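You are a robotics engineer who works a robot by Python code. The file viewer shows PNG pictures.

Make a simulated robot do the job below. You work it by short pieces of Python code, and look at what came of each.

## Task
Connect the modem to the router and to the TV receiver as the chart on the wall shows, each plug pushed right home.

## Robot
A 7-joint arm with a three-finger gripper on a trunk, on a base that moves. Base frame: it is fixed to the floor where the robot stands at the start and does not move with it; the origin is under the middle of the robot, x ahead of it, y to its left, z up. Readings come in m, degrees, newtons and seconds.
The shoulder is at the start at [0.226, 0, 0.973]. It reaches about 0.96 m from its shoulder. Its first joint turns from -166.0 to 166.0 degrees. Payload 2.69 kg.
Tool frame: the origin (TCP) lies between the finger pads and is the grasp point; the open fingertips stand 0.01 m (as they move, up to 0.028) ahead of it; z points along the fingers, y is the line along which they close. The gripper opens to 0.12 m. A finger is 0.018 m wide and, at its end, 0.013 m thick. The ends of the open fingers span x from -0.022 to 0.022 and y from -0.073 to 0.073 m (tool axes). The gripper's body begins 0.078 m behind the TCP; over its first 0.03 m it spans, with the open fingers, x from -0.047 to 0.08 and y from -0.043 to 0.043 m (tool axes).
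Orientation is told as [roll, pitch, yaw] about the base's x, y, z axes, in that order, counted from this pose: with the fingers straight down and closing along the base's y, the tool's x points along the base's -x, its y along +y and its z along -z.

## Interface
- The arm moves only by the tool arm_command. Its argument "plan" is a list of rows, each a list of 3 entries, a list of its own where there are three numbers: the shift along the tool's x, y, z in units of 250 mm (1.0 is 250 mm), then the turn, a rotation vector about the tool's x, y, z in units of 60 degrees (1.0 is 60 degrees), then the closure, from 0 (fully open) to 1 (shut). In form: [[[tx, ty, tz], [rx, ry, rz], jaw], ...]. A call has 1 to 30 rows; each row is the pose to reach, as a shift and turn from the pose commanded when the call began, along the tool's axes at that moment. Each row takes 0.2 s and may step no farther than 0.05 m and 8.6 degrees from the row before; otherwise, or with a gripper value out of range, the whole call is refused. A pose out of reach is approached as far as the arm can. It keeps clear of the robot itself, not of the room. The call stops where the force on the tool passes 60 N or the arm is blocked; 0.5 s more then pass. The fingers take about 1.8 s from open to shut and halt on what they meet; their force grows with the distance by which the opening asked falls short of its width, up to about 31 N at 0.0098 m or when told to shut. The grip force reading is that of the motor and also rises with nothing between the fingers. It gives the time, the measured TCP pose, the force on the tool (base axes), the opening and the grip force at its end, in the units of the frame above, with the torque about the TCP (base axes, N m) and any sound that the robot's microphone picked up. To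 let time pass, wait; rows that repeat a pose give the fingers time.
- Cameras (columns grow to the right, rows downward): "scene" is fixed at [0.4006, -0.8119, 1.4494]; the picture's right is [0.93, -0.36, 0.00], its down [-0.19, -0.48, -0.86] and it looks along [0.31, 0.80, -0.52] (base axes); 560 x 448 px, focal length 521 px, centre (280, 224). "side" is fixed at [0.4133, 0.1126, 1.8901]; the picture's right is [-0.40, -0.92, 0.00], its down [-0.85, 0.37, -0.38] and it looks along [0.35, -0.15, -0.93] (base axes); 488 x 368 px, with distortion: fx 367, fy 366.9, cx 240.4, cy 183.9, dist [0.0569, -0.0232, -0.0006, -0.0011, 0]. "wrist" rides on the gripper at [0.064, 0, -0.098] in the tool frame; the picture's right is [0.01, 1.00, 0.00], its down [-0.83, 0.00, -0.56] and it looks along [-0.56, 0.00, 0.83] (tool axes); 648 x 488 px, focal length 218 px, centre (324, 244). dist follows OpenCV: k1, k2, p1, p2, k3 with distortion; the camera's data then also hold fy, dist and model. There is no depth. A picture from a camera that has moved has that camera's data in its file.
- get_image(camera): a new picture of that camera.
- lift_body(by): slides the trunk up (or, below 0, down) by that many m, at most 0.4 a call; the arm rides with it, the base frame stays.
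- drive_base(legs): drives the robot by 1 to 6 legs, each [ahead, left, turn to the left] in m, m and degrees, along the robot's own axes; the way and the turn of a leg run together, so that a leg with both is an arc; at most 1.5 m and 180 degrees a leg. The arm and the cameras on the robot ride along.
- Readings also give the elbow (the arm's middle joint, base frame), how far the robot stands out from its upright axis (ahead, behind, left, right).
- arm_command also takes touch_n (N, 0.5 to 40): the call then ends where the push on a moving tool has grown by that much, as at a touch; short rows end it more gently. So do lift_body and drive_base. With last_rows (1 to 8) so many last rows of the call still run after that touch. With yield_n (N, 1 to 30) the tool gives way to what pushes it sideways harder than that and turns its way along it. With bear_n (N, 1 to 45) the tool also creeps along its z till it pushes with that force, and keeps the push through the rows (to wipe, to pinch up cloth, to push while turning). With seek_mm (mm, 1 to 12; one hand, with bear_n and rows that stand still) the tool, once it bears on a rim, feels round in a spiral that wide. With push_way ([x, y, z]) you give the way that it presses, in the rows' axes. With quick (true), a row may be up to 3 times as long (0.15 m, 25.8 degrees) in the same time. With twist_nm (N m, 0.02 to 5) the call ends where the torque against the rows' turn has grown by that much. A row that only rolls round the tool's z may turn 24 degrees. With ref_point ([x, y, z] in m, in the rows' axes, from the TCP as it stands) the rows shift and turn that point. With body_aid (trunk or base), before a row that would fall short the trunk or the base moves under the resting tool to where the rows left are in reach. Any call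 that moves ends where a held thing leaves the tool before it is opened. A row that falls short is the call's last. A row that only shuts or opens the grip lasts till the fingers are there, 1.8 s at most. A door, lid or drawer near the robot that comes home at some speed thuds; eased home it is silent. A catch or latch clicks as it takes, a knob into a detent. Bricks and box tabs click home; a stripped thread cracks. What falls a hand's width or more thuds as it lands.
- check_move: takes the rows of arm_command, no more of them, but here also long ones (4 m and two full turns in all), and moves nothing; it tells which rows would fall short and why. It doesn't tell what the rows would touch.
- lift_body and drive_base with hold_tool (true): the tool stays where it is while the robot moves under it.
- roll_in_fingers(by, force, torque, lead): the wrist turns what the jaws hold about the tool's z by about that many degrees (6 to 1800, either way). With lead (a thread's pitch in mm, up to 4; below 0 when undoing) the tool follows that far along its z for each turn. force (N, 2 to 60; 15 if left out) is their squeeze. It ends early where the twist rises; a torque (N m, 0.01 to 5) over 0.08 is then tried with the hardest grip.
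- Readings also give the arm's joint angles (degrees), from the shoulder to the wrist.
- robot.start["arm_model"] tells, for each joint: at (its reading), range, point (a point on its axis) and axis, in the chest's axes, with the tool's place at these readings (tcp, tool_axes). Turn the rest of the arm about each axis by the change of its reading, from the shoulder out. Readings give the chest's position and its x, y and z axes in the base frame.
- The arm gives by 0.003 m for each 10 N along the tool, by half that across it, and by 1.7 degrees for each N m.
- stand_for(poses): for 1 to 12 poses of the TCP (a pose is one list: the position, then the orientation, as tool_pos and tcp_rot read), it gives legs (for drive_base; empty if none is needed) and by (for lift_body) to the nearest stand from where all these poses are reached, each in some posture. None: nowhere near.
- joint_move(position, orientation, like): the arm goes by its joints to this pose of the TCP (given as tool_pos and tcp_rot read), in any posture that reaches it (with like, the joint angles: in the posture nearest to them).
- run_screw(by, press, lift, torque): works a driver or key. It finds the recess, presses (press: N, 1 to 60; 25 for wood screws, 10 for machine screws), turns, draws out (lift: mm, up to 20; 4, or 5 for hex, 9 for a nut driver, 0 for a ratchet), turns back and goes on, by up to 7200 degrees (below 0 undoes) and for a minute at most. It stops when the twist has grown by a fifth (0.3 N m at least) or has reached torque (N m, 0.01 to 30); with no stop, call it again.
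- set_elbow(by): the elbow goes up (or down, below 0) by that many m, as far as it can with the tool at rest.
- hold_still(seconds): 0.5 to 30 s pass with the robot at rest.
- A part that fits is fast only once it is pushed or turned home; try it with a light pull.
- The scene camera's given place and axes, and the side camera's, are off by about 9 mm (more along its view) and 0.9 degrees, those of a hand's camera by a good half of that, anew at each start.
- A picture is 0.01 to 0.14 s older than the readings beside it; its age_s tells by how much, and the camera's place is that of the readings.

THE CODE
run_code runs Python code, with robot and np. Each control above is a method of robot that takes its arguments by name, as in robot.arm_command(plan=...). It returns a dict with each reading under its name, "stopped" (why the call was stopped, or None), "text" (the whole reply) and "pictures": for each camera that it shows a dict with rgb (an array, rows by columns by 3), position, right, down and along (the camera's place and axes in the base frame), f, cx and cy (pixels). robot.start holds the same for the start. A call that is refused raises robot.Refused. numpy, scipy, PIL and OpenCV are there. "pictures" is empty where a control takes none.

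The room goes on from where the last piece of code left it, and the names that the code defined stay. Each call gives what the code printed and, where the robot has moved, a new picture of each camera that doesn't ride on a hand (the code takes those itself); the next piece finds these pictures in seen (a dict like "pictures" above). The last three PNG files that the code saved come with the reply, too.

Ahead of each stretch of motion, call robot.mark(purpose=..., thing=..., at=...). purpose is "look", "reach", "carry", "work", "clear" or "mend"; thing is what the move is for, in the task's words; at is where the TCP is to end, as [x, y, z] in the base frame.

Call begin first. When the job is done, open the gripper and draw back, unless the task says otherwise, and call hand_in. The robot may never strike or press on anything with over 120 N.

Request:
begin()

```text
The code runs in /workdir/runs/start0.
clock: 0.0
tool_pos: [0.3599, 0.3451, 1.0751]
tcp_rot: [0.0, 0.0, 0.0]
ft_force: [-0.1, -0.1, -0.5]
moment: [-0.02, 0.04, 0.02]
grip_width: 0.12
grip_force: 0.0
joint angles: [-9.4, 114.4, -54.1, 103.5, -54.4, 114.9, -51.0]
elbow: [0.5362, 0.0813, 1.1417]
trunk travel left (down, up): [-0.55, 0.063]
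robot x, y, heading: [-0.004, 0.0006, 0.1]
stands out: [0.61, 0.306, 0.427, 0.306]
chest position: [0.1261, -0.0002, 0.9732]
chest axes: [[1.0, 0.0, 0.0], [0.0, 1.0, 0.0], [0.0, 0.0, 1.0]]
at 0 s; pictures: scene, side
```

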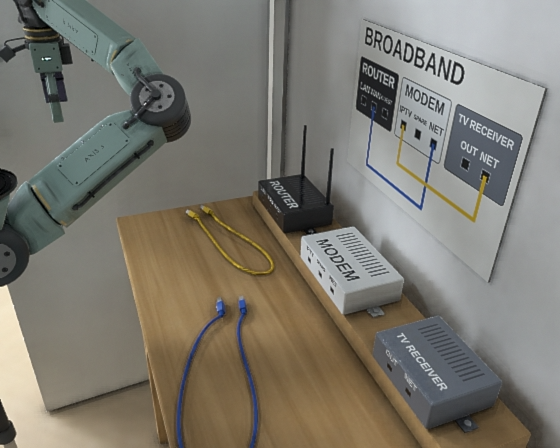

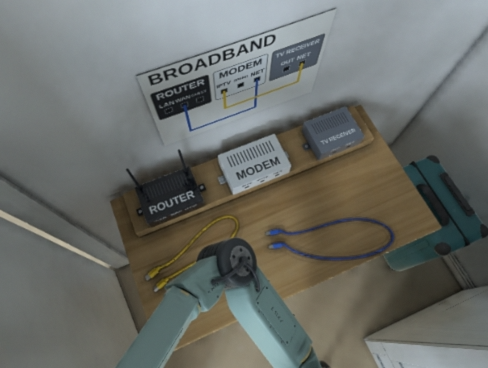

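```python
import numpy as np, cv2, os
from PIL import Image
print(robot.start.keys())
for k,v in robot.start.items():
    if k!='pictures': print(k, v)
for k,p in robot.start['pictures'].items():
    print(k,{a:b for a,b in p.items() if a!='rgb'})
def save(name,arr,box=None,s=1):
    im=Image.fromarray(arr)
    if box: im=im.crop(box)
    if s!=1: im=im.resize((int(im.width*s),int(im.height*s)),Image.BICUBIC)
    im.save(name)
P=robot.start['pictures']
save('a.png',P['scene']['rgb'],s=2.5)
save('b.png',P['side']['rgb'],s=3)
w=robot.get_image(camera='wrist')
print(w.keys())
print(w['text'])
save('c.png',w['pictures']['wrist']['rgb'],s=2)
print({a:b for a,b in w['pictures']['wrist'].items() if a!='rgb'})
```

```text
dict_keys(['stopped', 'text', 'clock', 'tool_pos', 'tcp_rot', 'ft_force', 'moment', 'grip_width', 'grip_force', 'joint angles', 'elbow', 'trunk travel left (down, up)', 'robot x, y, heading', 'stands out', 'chest position', 'chest axes', 'pictures', 'arm_model'])
stopped None
text clock: 0.0
tool_pos: [0.3599, 0.3451, 1.0751]
tcp_rot: [0.0, 0.0, 0.0]
ft_force: [-0.1, -0.1, -0.5]
moment: [-0.02, 0.04, 0.02]
grip_width: 0.12
grip_force: 0.0
joint angles: [-9.4, 114.4, -54.1, 103.5, -54.4, 114.9, -51.0]
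elbow: [0.5362, 0.0813, 1.1417]
trunk travel left (down, up): [-0.55, 0.063]
robot x, y, heading: [-0.004, 0.0006, 0.1]
stands out: [0.61, 0.306, 0.427, 0.306]
chest position: [0.1261, -0.0002, 0.9732]
chest axes: [[1.0, 0.0, 0.0], [0.0, 1.0, 0.0], [0.0, 0.0, 1.0]]
clock 0.0
tool_pos [0.3599, 0.3451, 1.0751]
tcp_rot [0.0, 0.0, 0.0]
ft_force [-0.1, -0.1, -0.5]
moment [-0.02, 0.04, 0.02]
grip_width 0.12
grip_force 0.0
joint angles [-9.4, 114.4, -54.1, 103.5, -54.4, 114.9, -51.0]
elbow [0.5362, 0.0813, 1.1417]
trunk travel left (down, up) [-0.55, 0.063]
robot x, y, heading [-0.004, 0.0006, 0.1]
stands out [0.61, 0.306, 0.427, 0.306]
chest position [0.1261, -0.0002, 0.9732]
chest axes [[1.0, 0.0, 0.0], [0.0, 1.0, 0.0], [0.0, 0.0, 1.0]]
arm_model {'at': [-9.4, 114.43, -54.1, 103.52, -54.44, 114.92, -50.97], 'range': [[-164.0, 164.0], [-66.0, 124.0], [-147.0, 147.0], [2.0, 147.0], [-164.0, 164.0], [-115.0, 115.0], [-172.0, 172.0]], 'point': [[0.1, 0.0, 0.1], [0.1, 0.0, 0.0], [0.197, 0.0161, 0.0447], [0.4103, 0.0803, 0.1677], [0.3722, 0.1728, 0.235], [0.2323, 0.345, 0.3384], [0.2323, 0.3451, 0.2684]], 'axis': [[0.0, 0.0, -1.0], [0.1633, -0.9866, 0.0], [0.8982, 0.1487, 0.4136], [-0.2348, -0.6332, 0.7375], [-0.5713, 0.7038, 0.4224], [-0.7764, -0.6303, 0.0001], [-0.0008, 0.0007, -1.0]], 'slides': [False, False, False, False, False, False, False], 'tcp': [0.2322, 0.3452, 0.103], 'tool_axes': [[-1.0, -0.0008, 0.0008], [-0.0008, 1.0, 0.0007], [-0.0008, 0.0007, -1.0]]}
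scene {'position': array([ 0.4006, -0.8119,  1.4494]), 'right': array([ 0.9327, -0.3607,  0.    ]), 'down': array([-0.187 , -0.4835, -0.8552]), 'along': array([ 0.3084,  0.7976, -0.5184]), 'f': 521.4, 'cx': 280.0, 'cy': 224.0, 'age_s': 0.05}
wrist {'position': array([0.2943, 0.344 , 1.1738]), 'right': array([-0.0048,  1.    ,  0.0016]), 'down': array([0.8318, 0.0031, 0.555 ]), 'along': array([ 0.555 ,  0.004 , -0.8319]), 'f': 217.5, 'cx': 324.0, 'cy': 244.0, 'age_s': 0.041}
side {'position': array([0.4133, 0.1126, 1.8901]), 'right': array([-0.3986, -0.9171,  0.    ]), 'down': array([-0.849 ,  0.3689, -0.3783]), 'along': array([ 0.3469, -0.1508, -0.9257]), 'f': 367.0, 'cx': 240.4, 'cy': 183.9, 'fy': 366.9, 'dist': array([ 0.0569, -0.0232, -0.0006, -0.0011,  0.    ]), 'model': 'radial', 'age_s': 0.045}
dict_keys(['stopped', 'text', 'taken', 'pictures'])
taken
{'position': array([0.2943, 0.344 , 1.1738]), 'right': array([-0.0048,  1.    ,  0.0016]), 'down': array([0.8318, 0.0031, 0.555 ]), 'along': array([ 0.555 ,  0.004 , -0.8319]), 'f': 217.5, 'cx': 324.0, 'cy': 244.0, 'age_s': 0.041}
at 0 s; pictures: a.png, b.png, c.png
```

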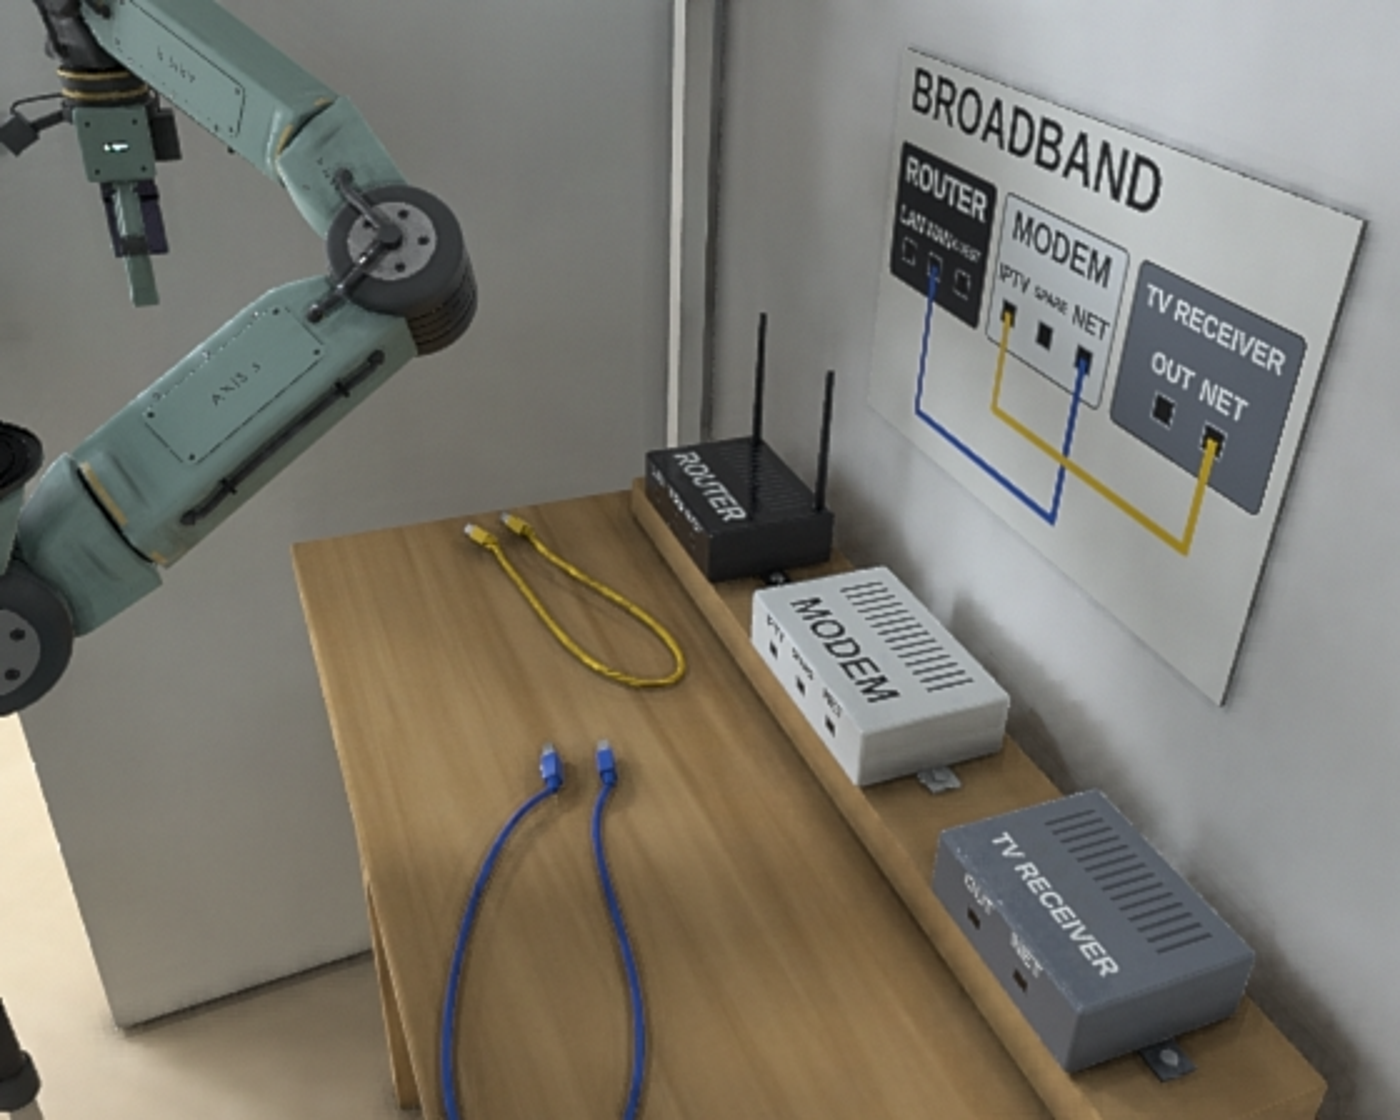

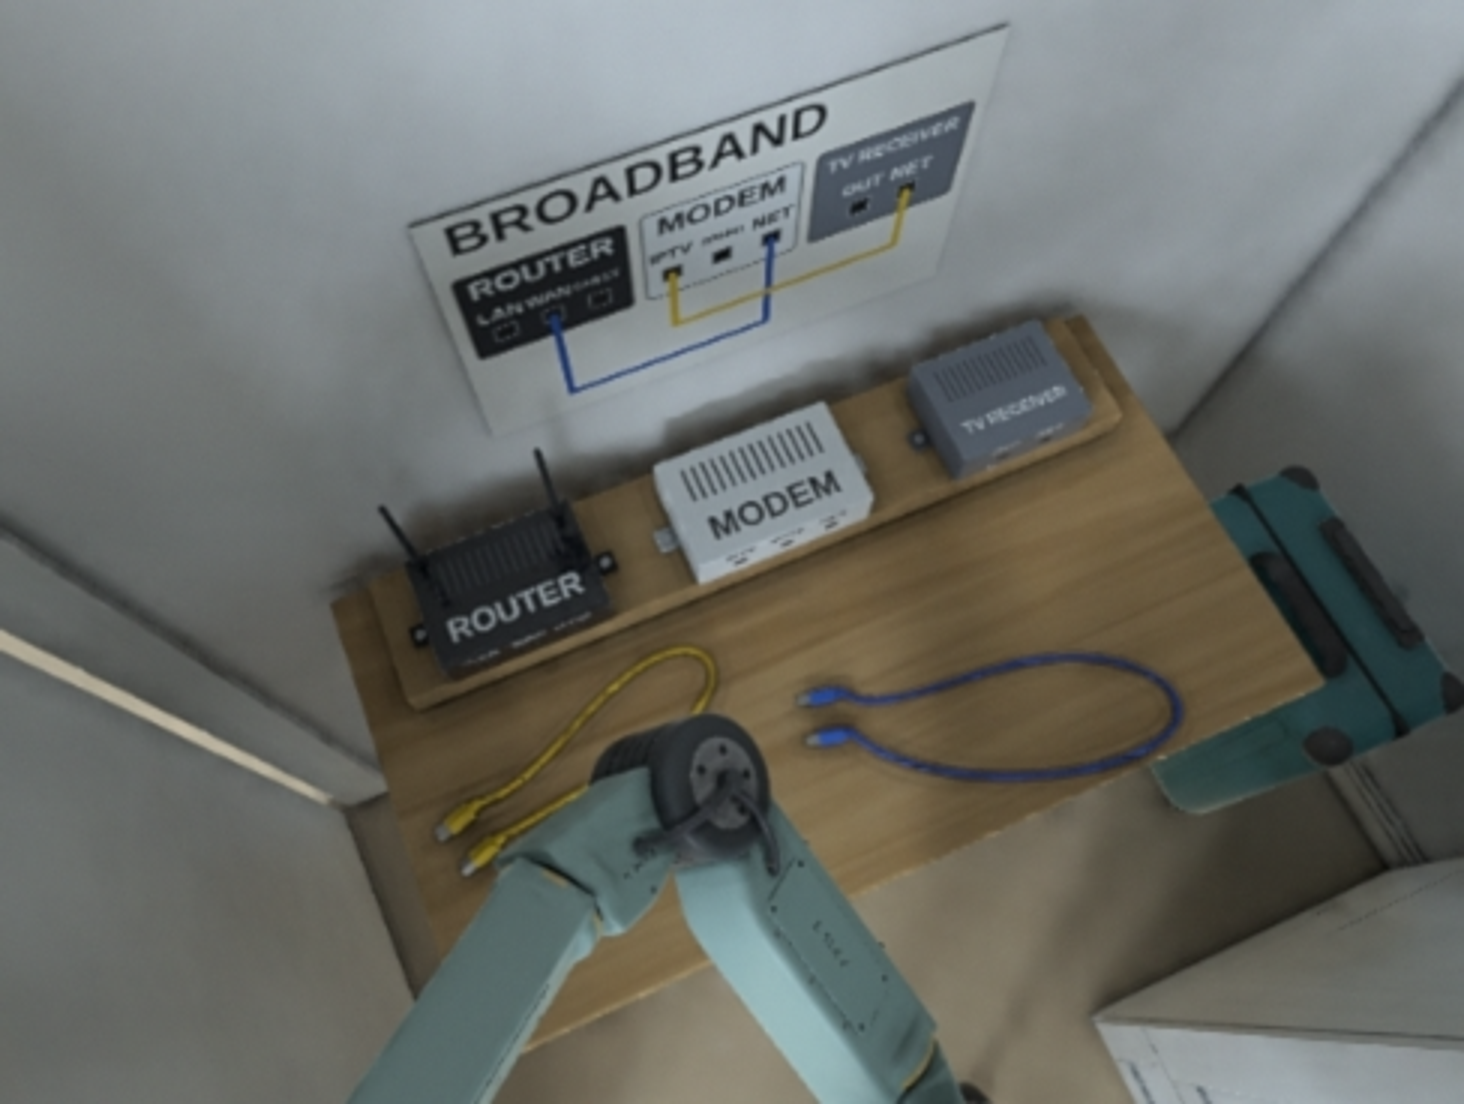

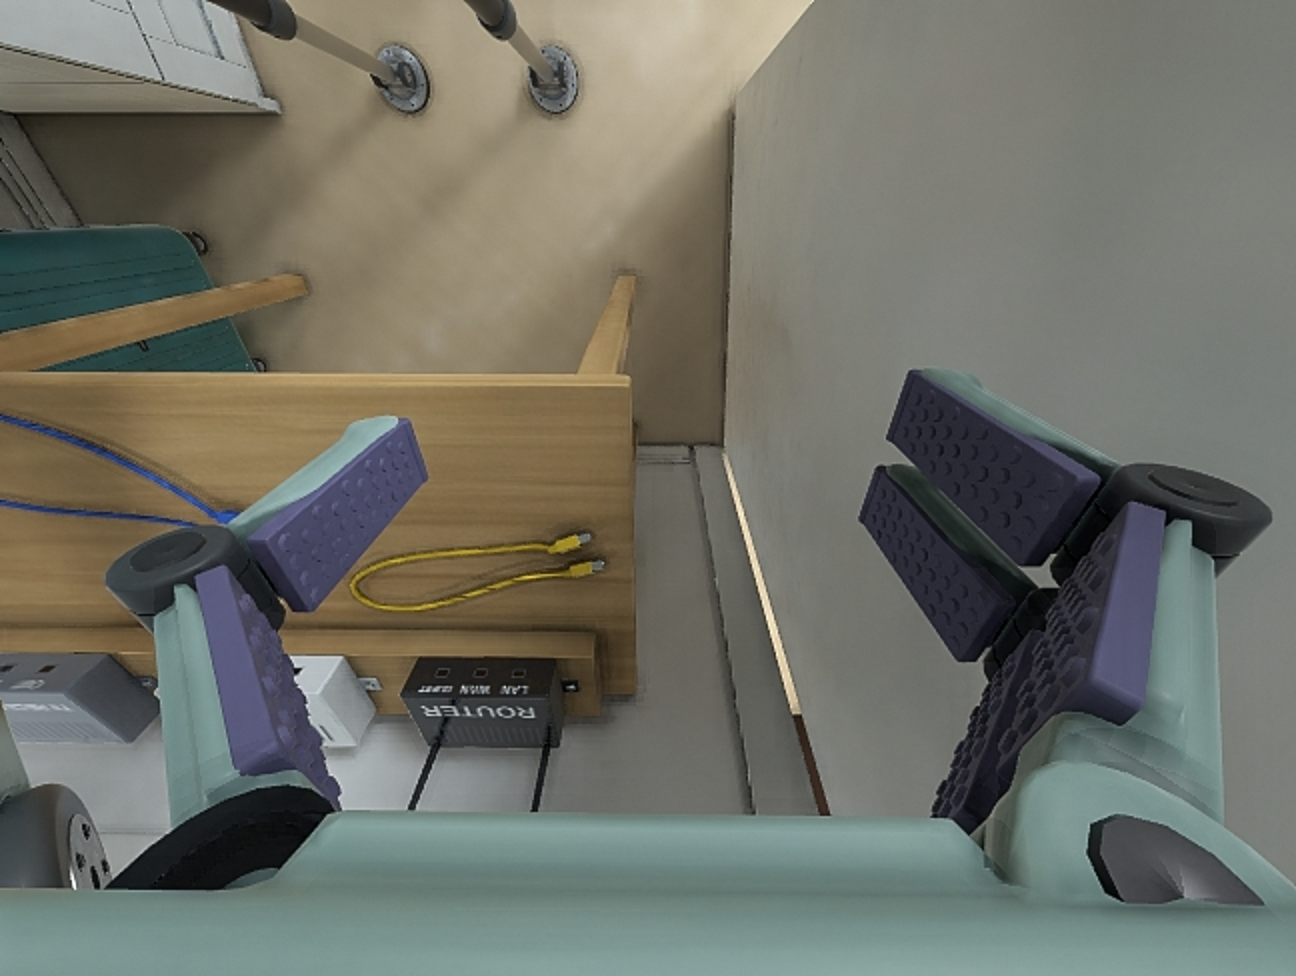

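```python
def grab(cam,n=1):
    ps=[robot.get_image(camera=cam)['pictures'][cam] for i in range(n)]
    p=dict(ps[-1]); 
    p['rgb']=np.clip(np.mean([q['rgb'].astype(float) for q in ps],0)+0.5,0,255).astype(np.uint8)
    return p
S0=grab('scene',8); D0=grab('side',8); W0=grab('wrist',8)
def zoom(name,p,box,s,grid=10,pts=None,gamma=1.0):
    from PIL import ImageDraw
    arr=p['rgb'] if isinstance(p,dict) else p
    if gamma!=1: arr=(255*(arr/255.)**gamma).astype(np.uint8)
    im=Image.fromarray(arr).crop(box)
    im=im.resize((int(im.width*s),int(im.height*s)),Image.BICUBIC)
    d=ImageDraw.Draw(im)
    if grid:
        for x in range((box[0]//grid+1)*grid,box[2],grid):
            X=(x-box[0])*s; d.line([(X,0),(X,8)],fill=(255,0,0)); d.text((X+2,8),str(x),fill=(255,0,0))
        for y in range((box[1]//grid+1)*grid,box[3],grid):
            Y=(y-box[1])*s; d.line([(0,Y),(8,Y)],fill=(255,0,0)); d.text((10,Y-5),str(y),fill=(255,0,0))
    if pts is not None:
        for q in pts:
            X=(q[0]-box[0])*s;Y=(q[1]-box[1])*s
            d.line([(X-5,Y),(X+5,Y)],fill=(255,0,255));d.line([(X,Y-5),(X,Y+5)],fill=(255,0,255))
    if name: im.save(name)
    return im
zoom('a.png',S0,(170,160,370,330),7)
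zoom('b.png',D0,(130,170,310,310),8)
zoom('c.png',W0,(160,240,330,390),8)
```

```text
at 0 s; pictures: a.png, b.png, c.png
```

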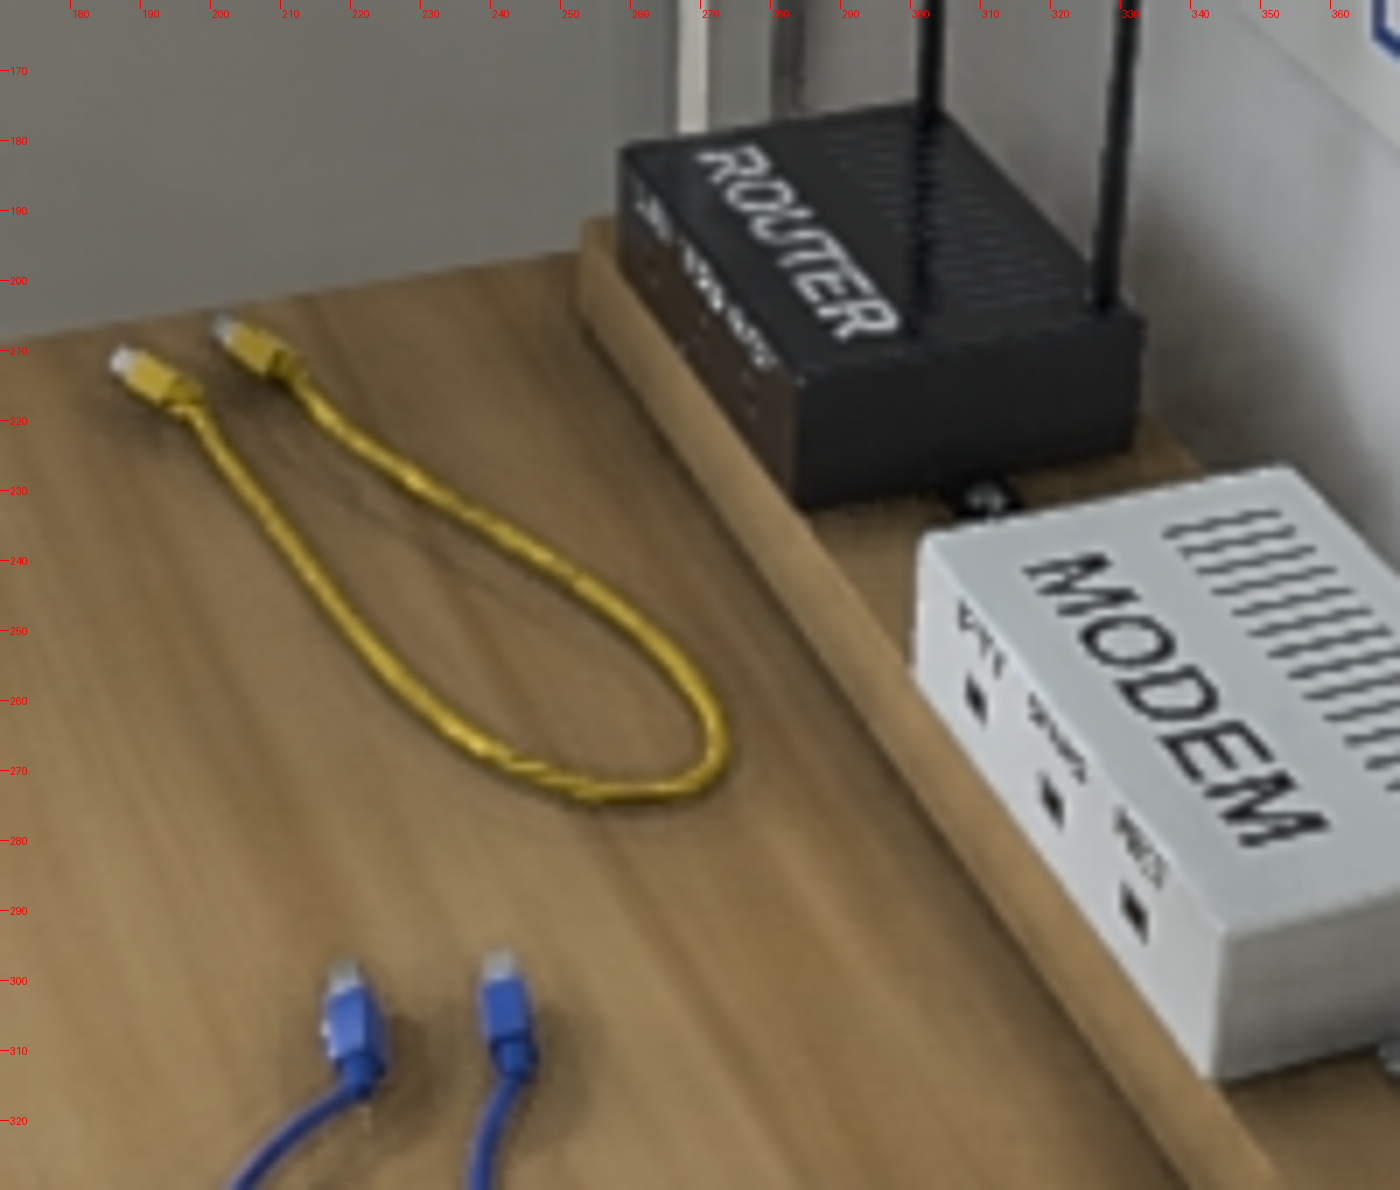

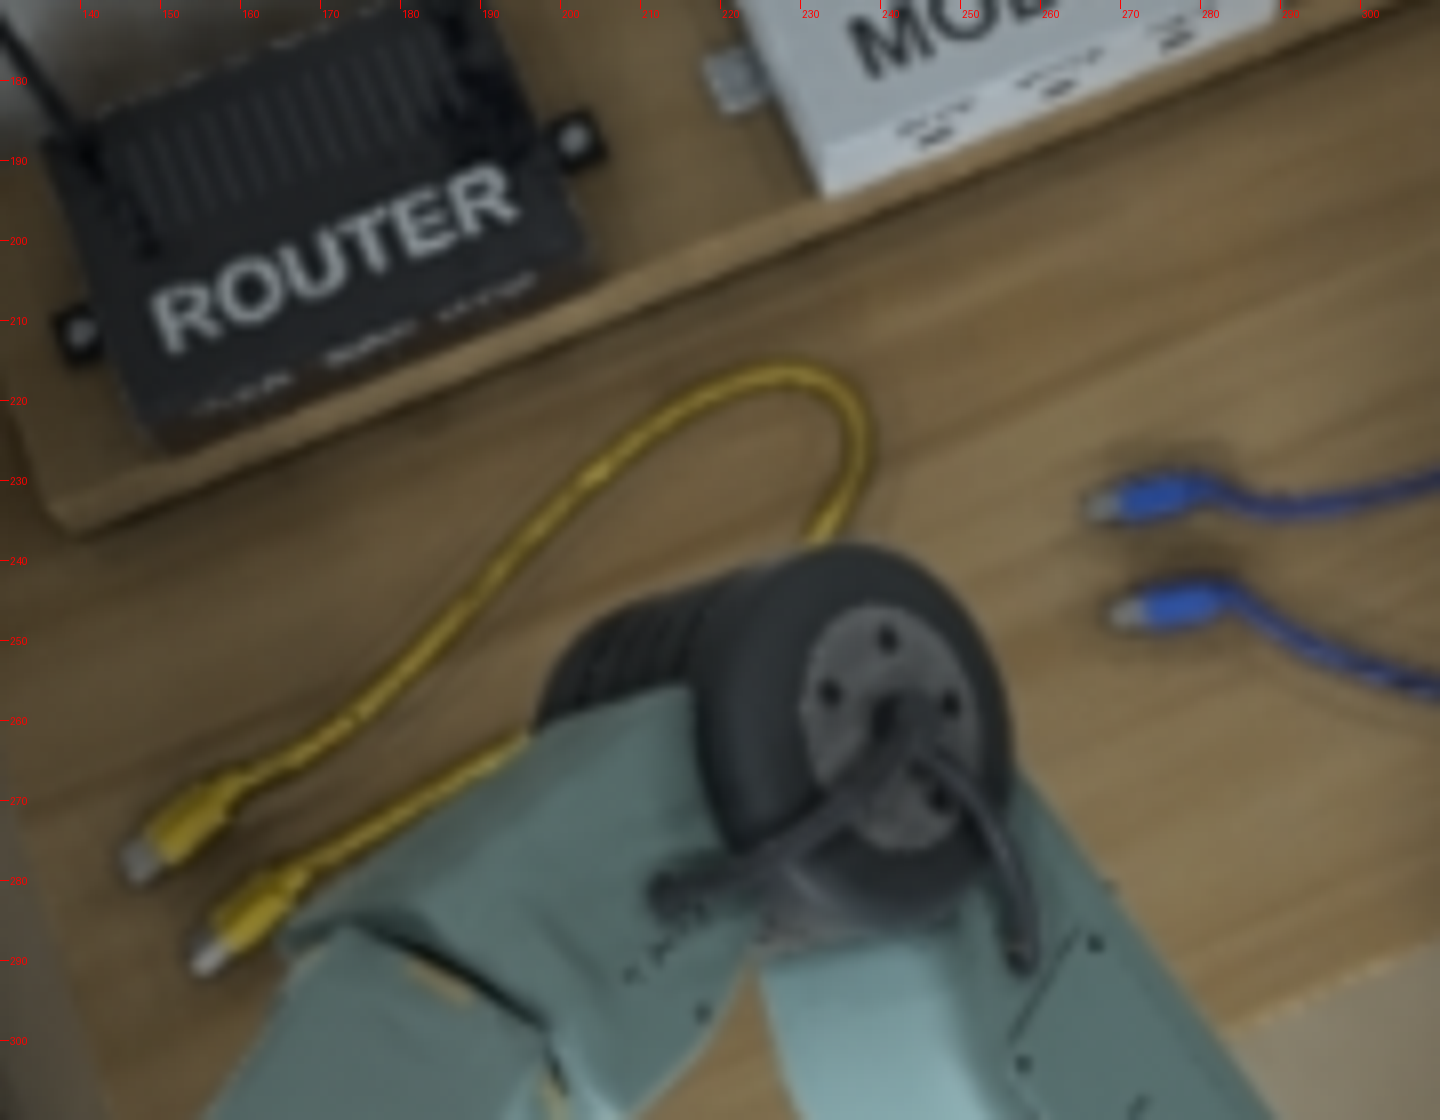

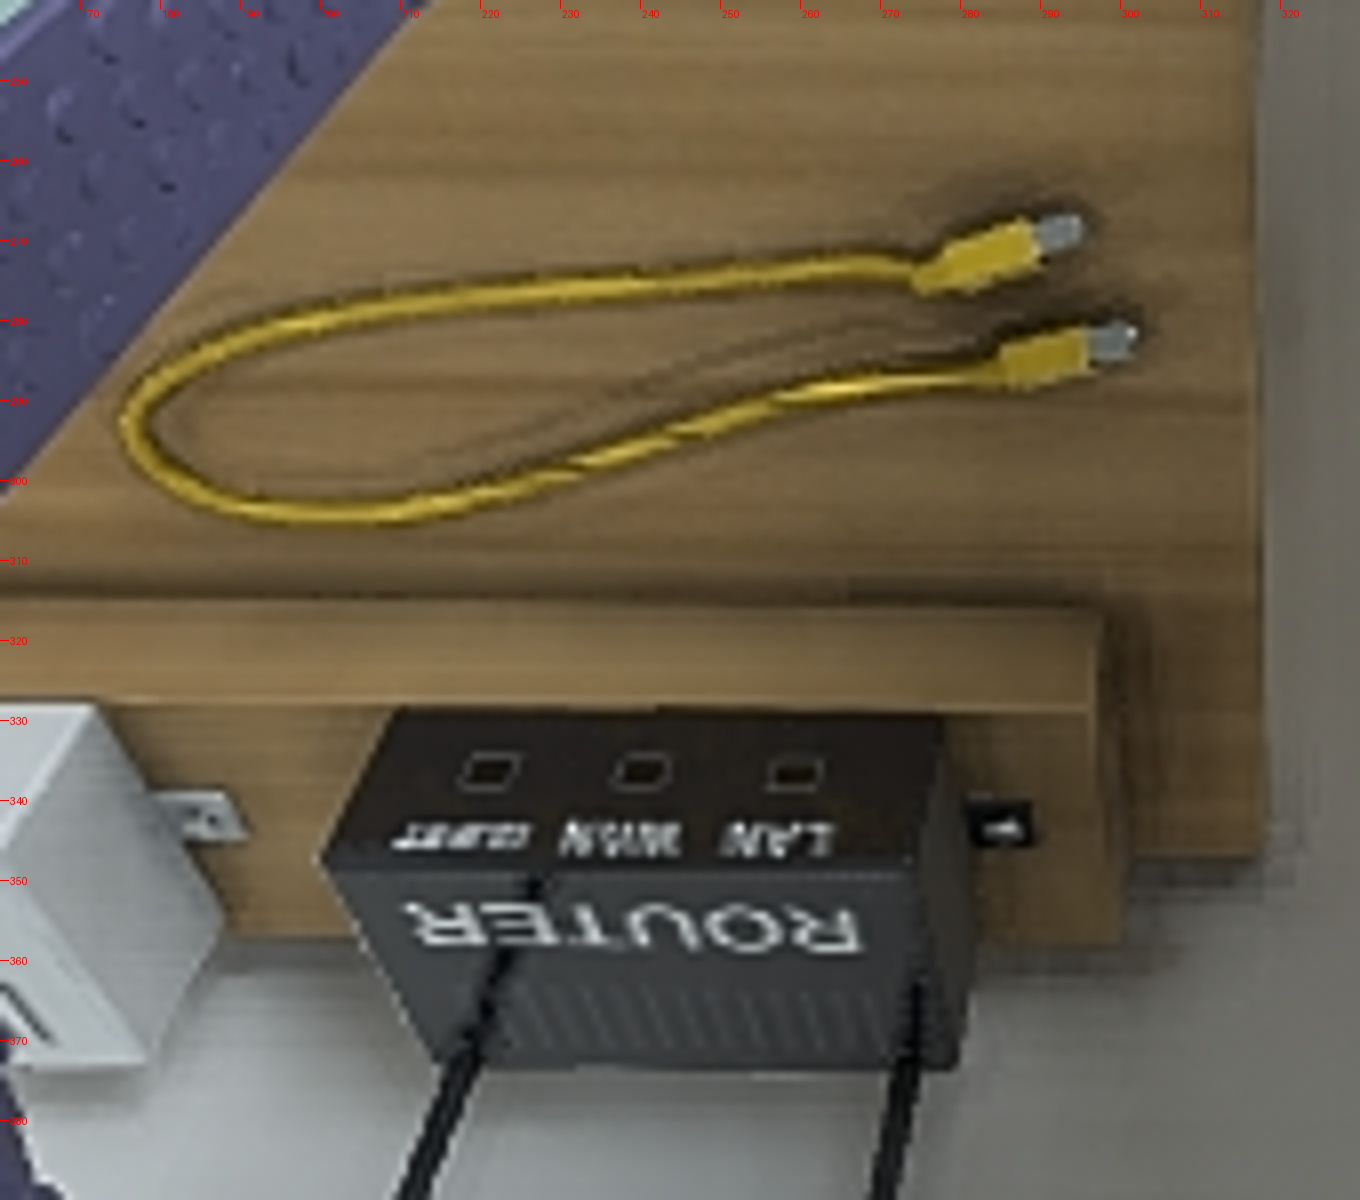

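```python
zoom('a.png',S0,(290,280,540,448),6)
zoom('b.png',D0,(210,90,450,280),6)
zoom('c.png',S0,(340,10,560,290),5)
```

```text
at 0 s; pictures: a.png, b.png, c.png
```

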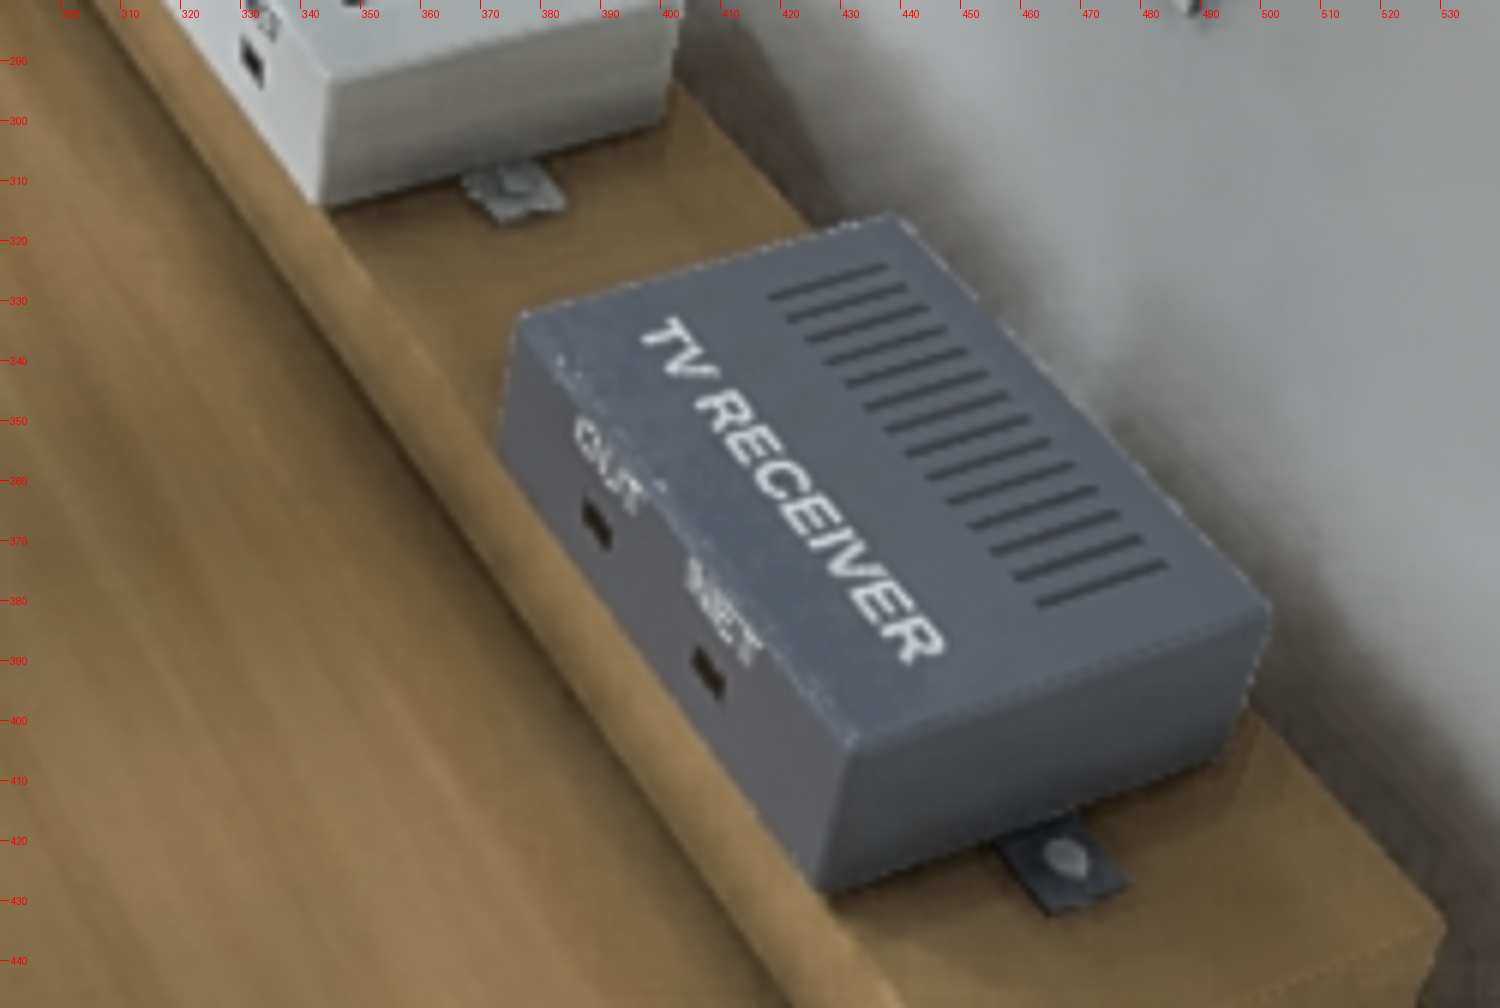

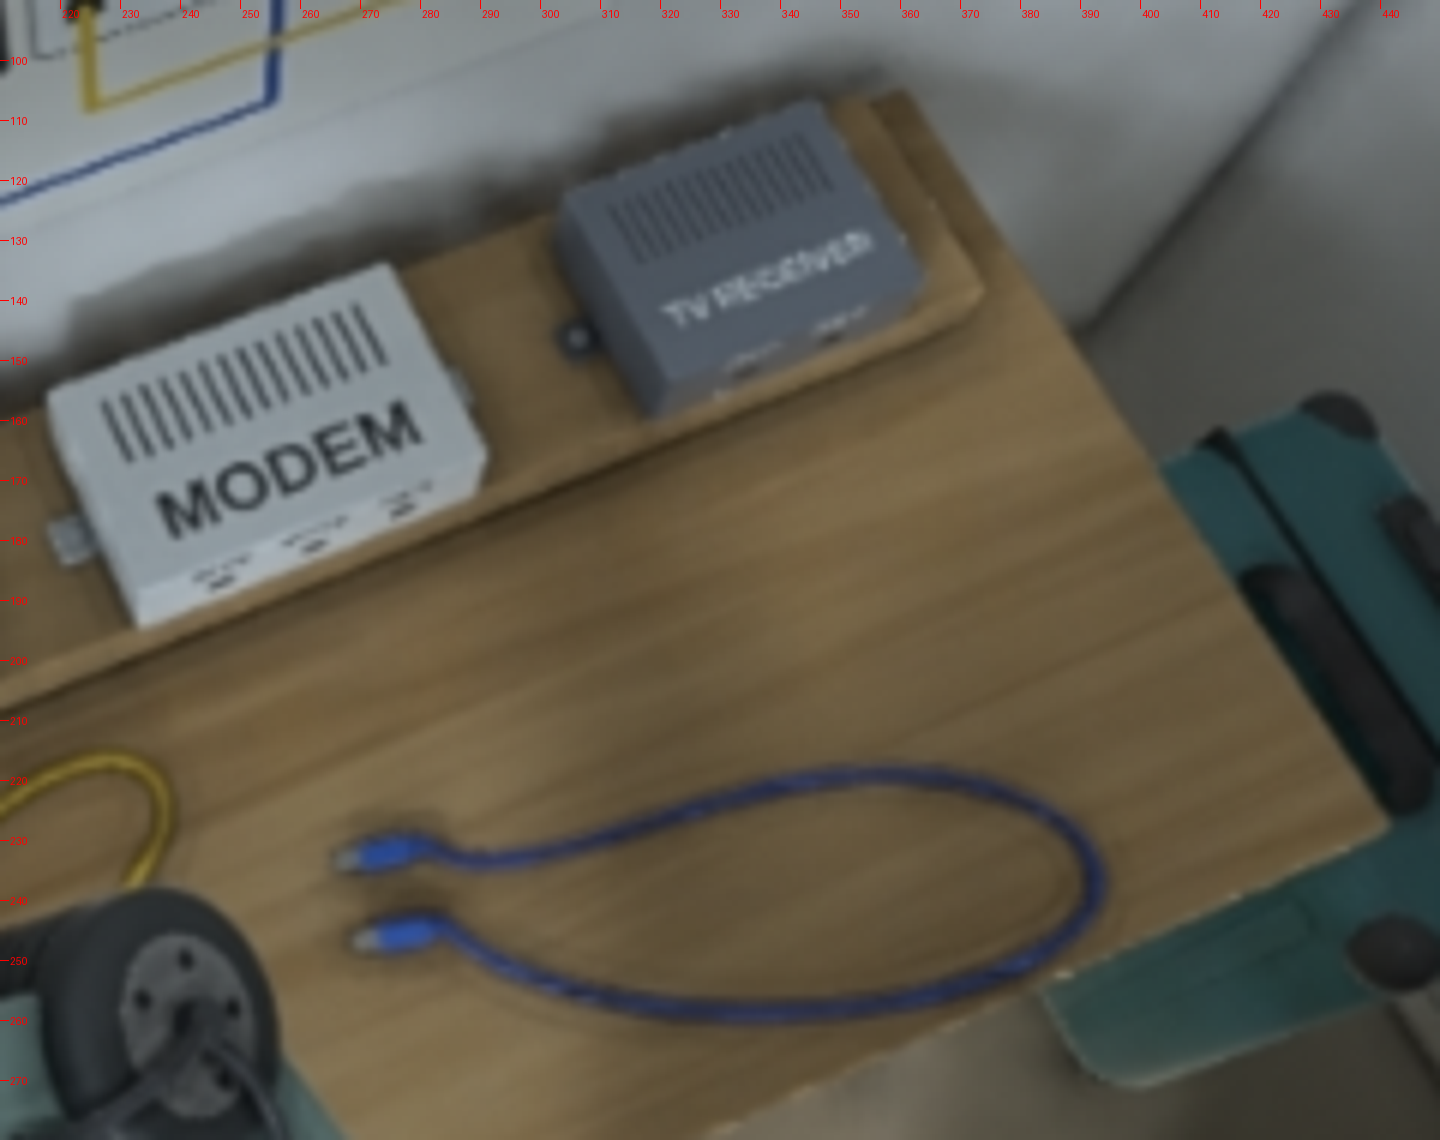

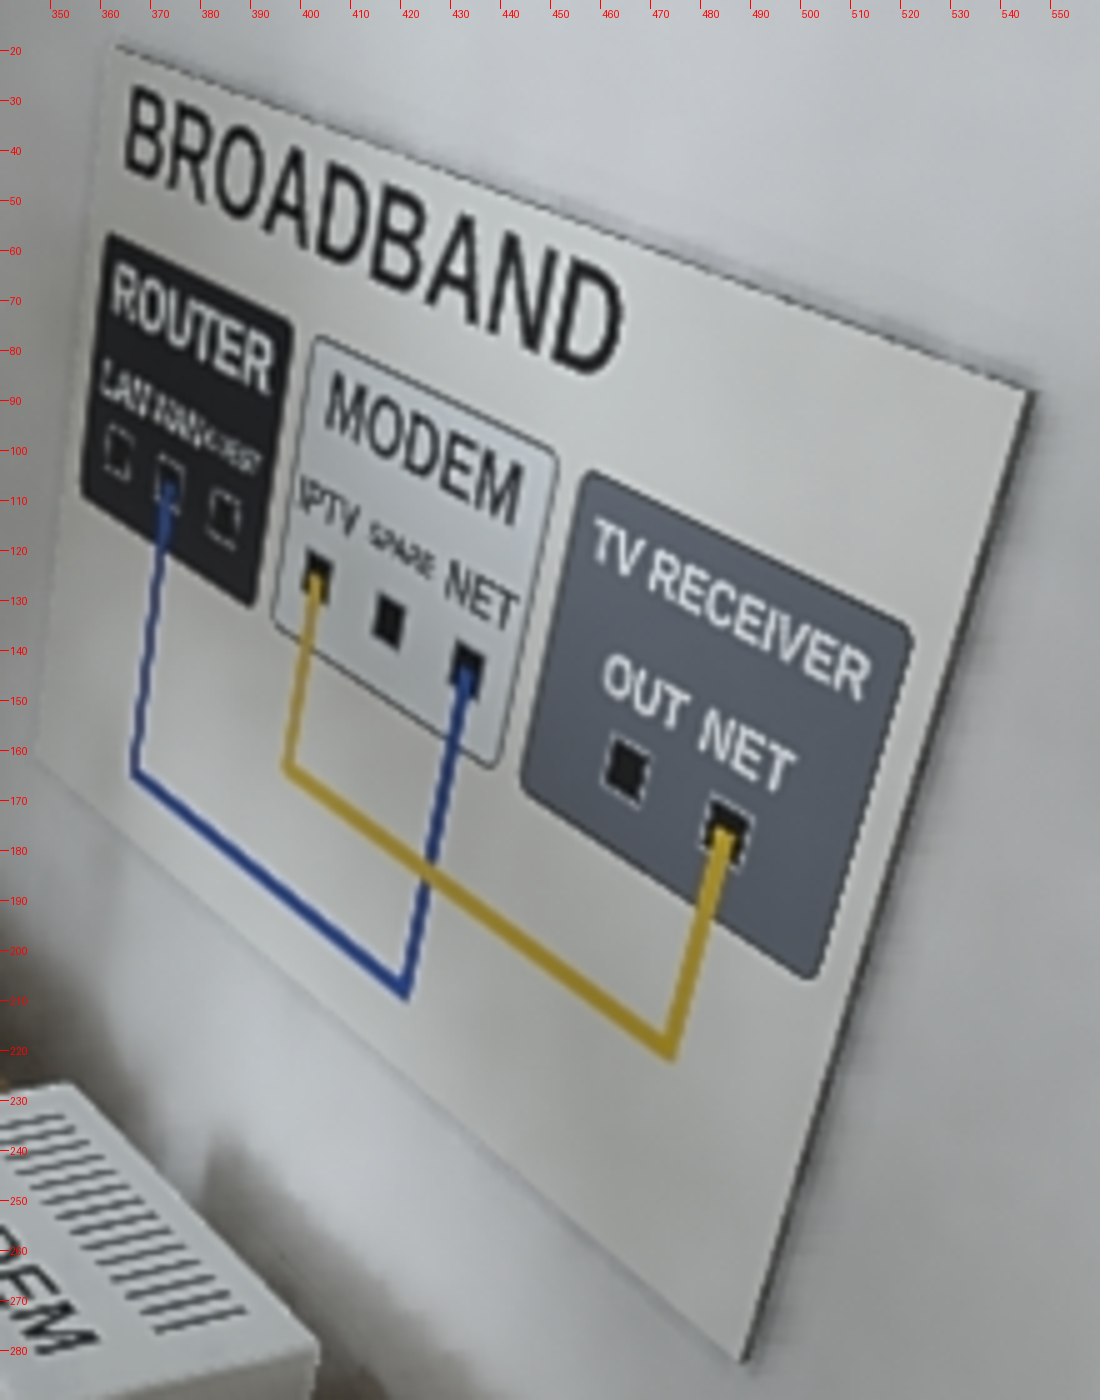

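```python
from scipy.spatial.transform import Rotation as Rot
from scipy.optimize import least_squares
def camR(p): 
    R=np.array([p['right'],p['down'],p['along']]); u,s,vt=np.linalg.svd(R); return u@vt
def proj(p,X):
    X=np.atleast_2d(X); c=(X-p['position'])@camR(p).T
    x=c[:,0]/c[:,2]; y=c[:,1]/c[:,2]
    if 'dist' in p and p['dist'] is not None:
        k1,k2,p1,p2,k3=p['dist']; r2=x*x+y*y; f=1+k1*r2+k2*r2**2+k3*r2**3
        x,y=x*f+2*p1*x*y+p2*(r2+2*x*x), y*f+p1*(r2+2*y*y)+2*p2*x*y
    return np.stack([p['f']*x+p['cx'],p.get('fy',p['f'])*y+p['cy']],1)
def ray(p,uv):
    x=(uv[0]-p['cx'])/p['f']; y=(uv[1]-p['cy'])/p.get('fy',p['f'])
    if 'dist' in p and p['dist'] is not None:
        x,y=cv2.undistortPoints(np.array([[[x,y]]]),np.eye(3),np.array(p['dist']))[0,0]
    d=camR(p).T@np.array([x,y,1.]); return np.array(p['position']),d/np.linalg.norm(d)
def tri(obs):
    A=np.zeros((3,3));b=np.zeros(3)
    for p,uv in obs:
        o,d=ray(p,uv);M=np.eye(3)-np.outer(d,d);A+=M;b+=M@o
    X=np.linalg.solve(A,b); return X,[np.round(proj(p,X)[0]-uv,1) for p,uv in obs]
def onplane(p,uv,ax,val):
    o,d=ray(p,uv); return o+d*(val-o[ax])/d[ax]
C0={'s':S0,'d':D0,'w':W0}
O={
'yA_tip':dict(s=(186.4,210.7),d=(154.6,291),w=(295.4,268.3)),
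'yA_c':dict(s=(191.4,214.3),d=(161,284),w=(284.4,271.9)),
'yB_tip':dict(s=(201.1,206),d=(146,279),w=(302.1,282.3)),
'yB_c':dict(s=(206,209.3),d=(153.4,272.9),w=(290.6,284.4)),
'bA_tip':dict(s=(219,297.4),d=(269,247.1)),
'bA_c':dict(s=(220.4,305.7),d=(277.3,245.6)),
'bB_tip':dict(s=(241,296.1),d=(266,233.8)),
'bB_c':dict(s=(242.4,304.3),d=(273.8,232.1)),
'IPTV':dict(s=(309.4,259.7),d=(246.9,187.3)),
'SPARE':dict(s=(320.3,274.3),d=(262.3,181)),
'MNET':dict(s=(332.1,290.4),d=(277,175.1)),
'OUT':dict(s=(389.5,367.3),d=(334.7,151.7)),
'TNET':dict(s=(408,392.2),d=(348.8,145.8)),
'm_bl':dict(s=(353.9,226.4),d=(218,155.3)),
'm_fr':dict(s=(345.3,293.6),d=(291.2,165.8)),
'm_fl':dict(s=(302.1,237.1),d=(232.5,188.7)),
't_bl':dict(s=(438.8,315.5),d=(303.8,121.7)),
't_br':dict(s=(501.7,380.5),d=(346.3,106.3)),
't_fr':dict(s=(432,404.2),d=(364.2,135.8)),
't_fl':dict(s=(376.7,332.8),d=(321.2,153.7)),
'r_sR':dict(s=(311,231),d=(201.9,187.5)),
'r_sL':dict(d=(140.1,211.4),w=(285.4,343.4)),
'r_fr':dict(s=(284.6,214),w=(200.3,347.5)),
'r_fl':dict(s=(258.9,181.4),w=(276.3,349)),
'tab_fl':dict(s=(117.5,218),w=(315,187.5)),
'ch_tl':dict(s=(363,19),d=(136.5,75)),
'ch_tr':dict(s=(546,88.3),d=(336.3,8)),
'ch_y1':dict(s=(397.6,163.5),d=(225.2,108)),
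'ch_y2':dict(s=(474,220.5),d=(298.5,81.5)),
'ch_b1':dict(s=(367,164.5),d=(191,130.3)),
'ch_b2':dict(s=(421,208.5),d=(255.2,106.5)),
'sh_fl':dict(s=(253,192),w=(296.5,328.8)),
}
for k,o in O.items():
    X,r=tri([(C0[c],uv) for c,uv in o.items()]); print(k,np.round(X,4),r)
```

```text
yA_tip [0.5959 0.2869 0.8239] [array([ 5. , -0.3]), array([1.7, 5.8]), array([0.6, 2.5])]
yA_c [0.6046 0.2638 0.8255] [array([ 5.7, -0.7]), array([2.2, 6.2]), array([0.9, 2.5])]
yB_tip [0.6361 0.299  0.8233] [array([ 5.3, -0.6]), array([1.7, 5.9]), array([0.5, 2.2])]
yB_c [0.6423 0.274  0.8254] [array([ 5.4, -0.4]), array([2. , 6.1]), array([0.9, 2.8])]
bA_tip [ 0.5827 -0.0566  0.8258] [array([ 6.6, -2.2]), array([1.5, 4.3])]
bA_c [ 0.5779 -0.0808  0.8258] [array([ 6.3, -2.1]), array([1.4, 4. ])]
bB_tip [ 0.6228 -0.0654  0.824 ] [array([ 6.3, -2.3]), array([1.3, 4.1])]
bB_c [ 0.6182 -0.0889  0.8237] [array([ 6.5, -2.3]), array([1.4, 4.1])]
IPTV [ 0.7634 -0.0638  0.8724] [array([ 6.1, -2.7]), array([1. , 4.2])]
SPARE [ 0.7634 -0.1141  0.8726] [array([ 6.4, -2.8]), array([1. , 4.2])]
MNET [ 0.7638 -0.1631  0.871 ] [array([ 6.7, -3. ]), array([0.9, 4.2])]
OUT [ 0.7629 -0.359   0.8724] [array([ 8.4, -3.7]), array([0.8, 4.3])]
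TNET [ 0.7632 -0.4085  0.8722] [array([ 9.1, -4. ]), array([0.8, 4.4])]
m_bl [ 0.882  -0.0205  0.8984] [array([ 6.2, -3.1]), array([0.8, 4.6])]
m_fr [ 0.7652 -0.2076  0.8967] [array([ 7. , -3.1]), array([0.9, 4.3])]
m_fl [ 0.7669 -0.0194  0.8972] [array([ 6.1, -2.7]), array([1. , 4.4])]
t_bl [ 0.8833 -0.309   0.8958] [array([ 8.7, -4.3]), array([0.5, 4.9])]
t_br [ 0.8797 -0.4556  0.8984] [array([ 9.6, -4.4]), array([0.2, 4.6])]
t_fr [ 0.7657 -0.4547  0.8979] [array([ 9.5, -4.2]), array([0.7, 4.4])]
t_fl [ 0.7666 -0.3086  0.895 ] [array([ 7.2, -3.3]), array([0.7, 4. ])]
r_sR [0.8227 0.0582 0.854 ] [array([ 5.8, -2.6]), array([1. , 4.4])]
r_sL [0.8444 0.2475 0.836 ] [array([1.6, 0. ]), array([1.6, 0.7])]
r_fr [0.7535 0.072  0.8985] [array([ 0.3, -0.5]), array([-0. , -0.6])]
r_fl [0.7552 0.2399 0.8986] [array([ 0.6, -1.3]), array([-0.2, -1.6])]
tab_fl [0.4226 0.3304 0.8137] [array([-1.1,  0.7]), array([0.3, 1.8])]
ch_tl [0.9369 0.1137 1.2737] [array([ 4.2, -3.4]), array([0.5, 5. ])]
ch_tr [ 0.9369 -0.3448  1.269 ] [array([ 7.9, -6.2]), array([-1. ,  5.4])]
ch_y1 [ 0.9318 -0.0698  1.0518] [array([ 5.9, -3.5]), array([0.4, 4.7])]
ch_y2 [ 0.9305 -0.287   1.0507] [array([ 7.6, -4.4]), array([0. , 4.8])]
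ch_b1 [0.9309 0.0335 1.0057] [array([ 5.6, -3.2]), array([0.7, 4.8])]
ch_b2 [ 0.9312 -0.1594  1.0044] [array([ 6.9, -4. ]), array([0.4, 4.9])]
sh_fl [0.7524 0.2801 0.8503] [array([ 0.5, -0.9]), array([-0.2, -1.1])]
at 0 s; pictures: none, as the robot has not moved
```

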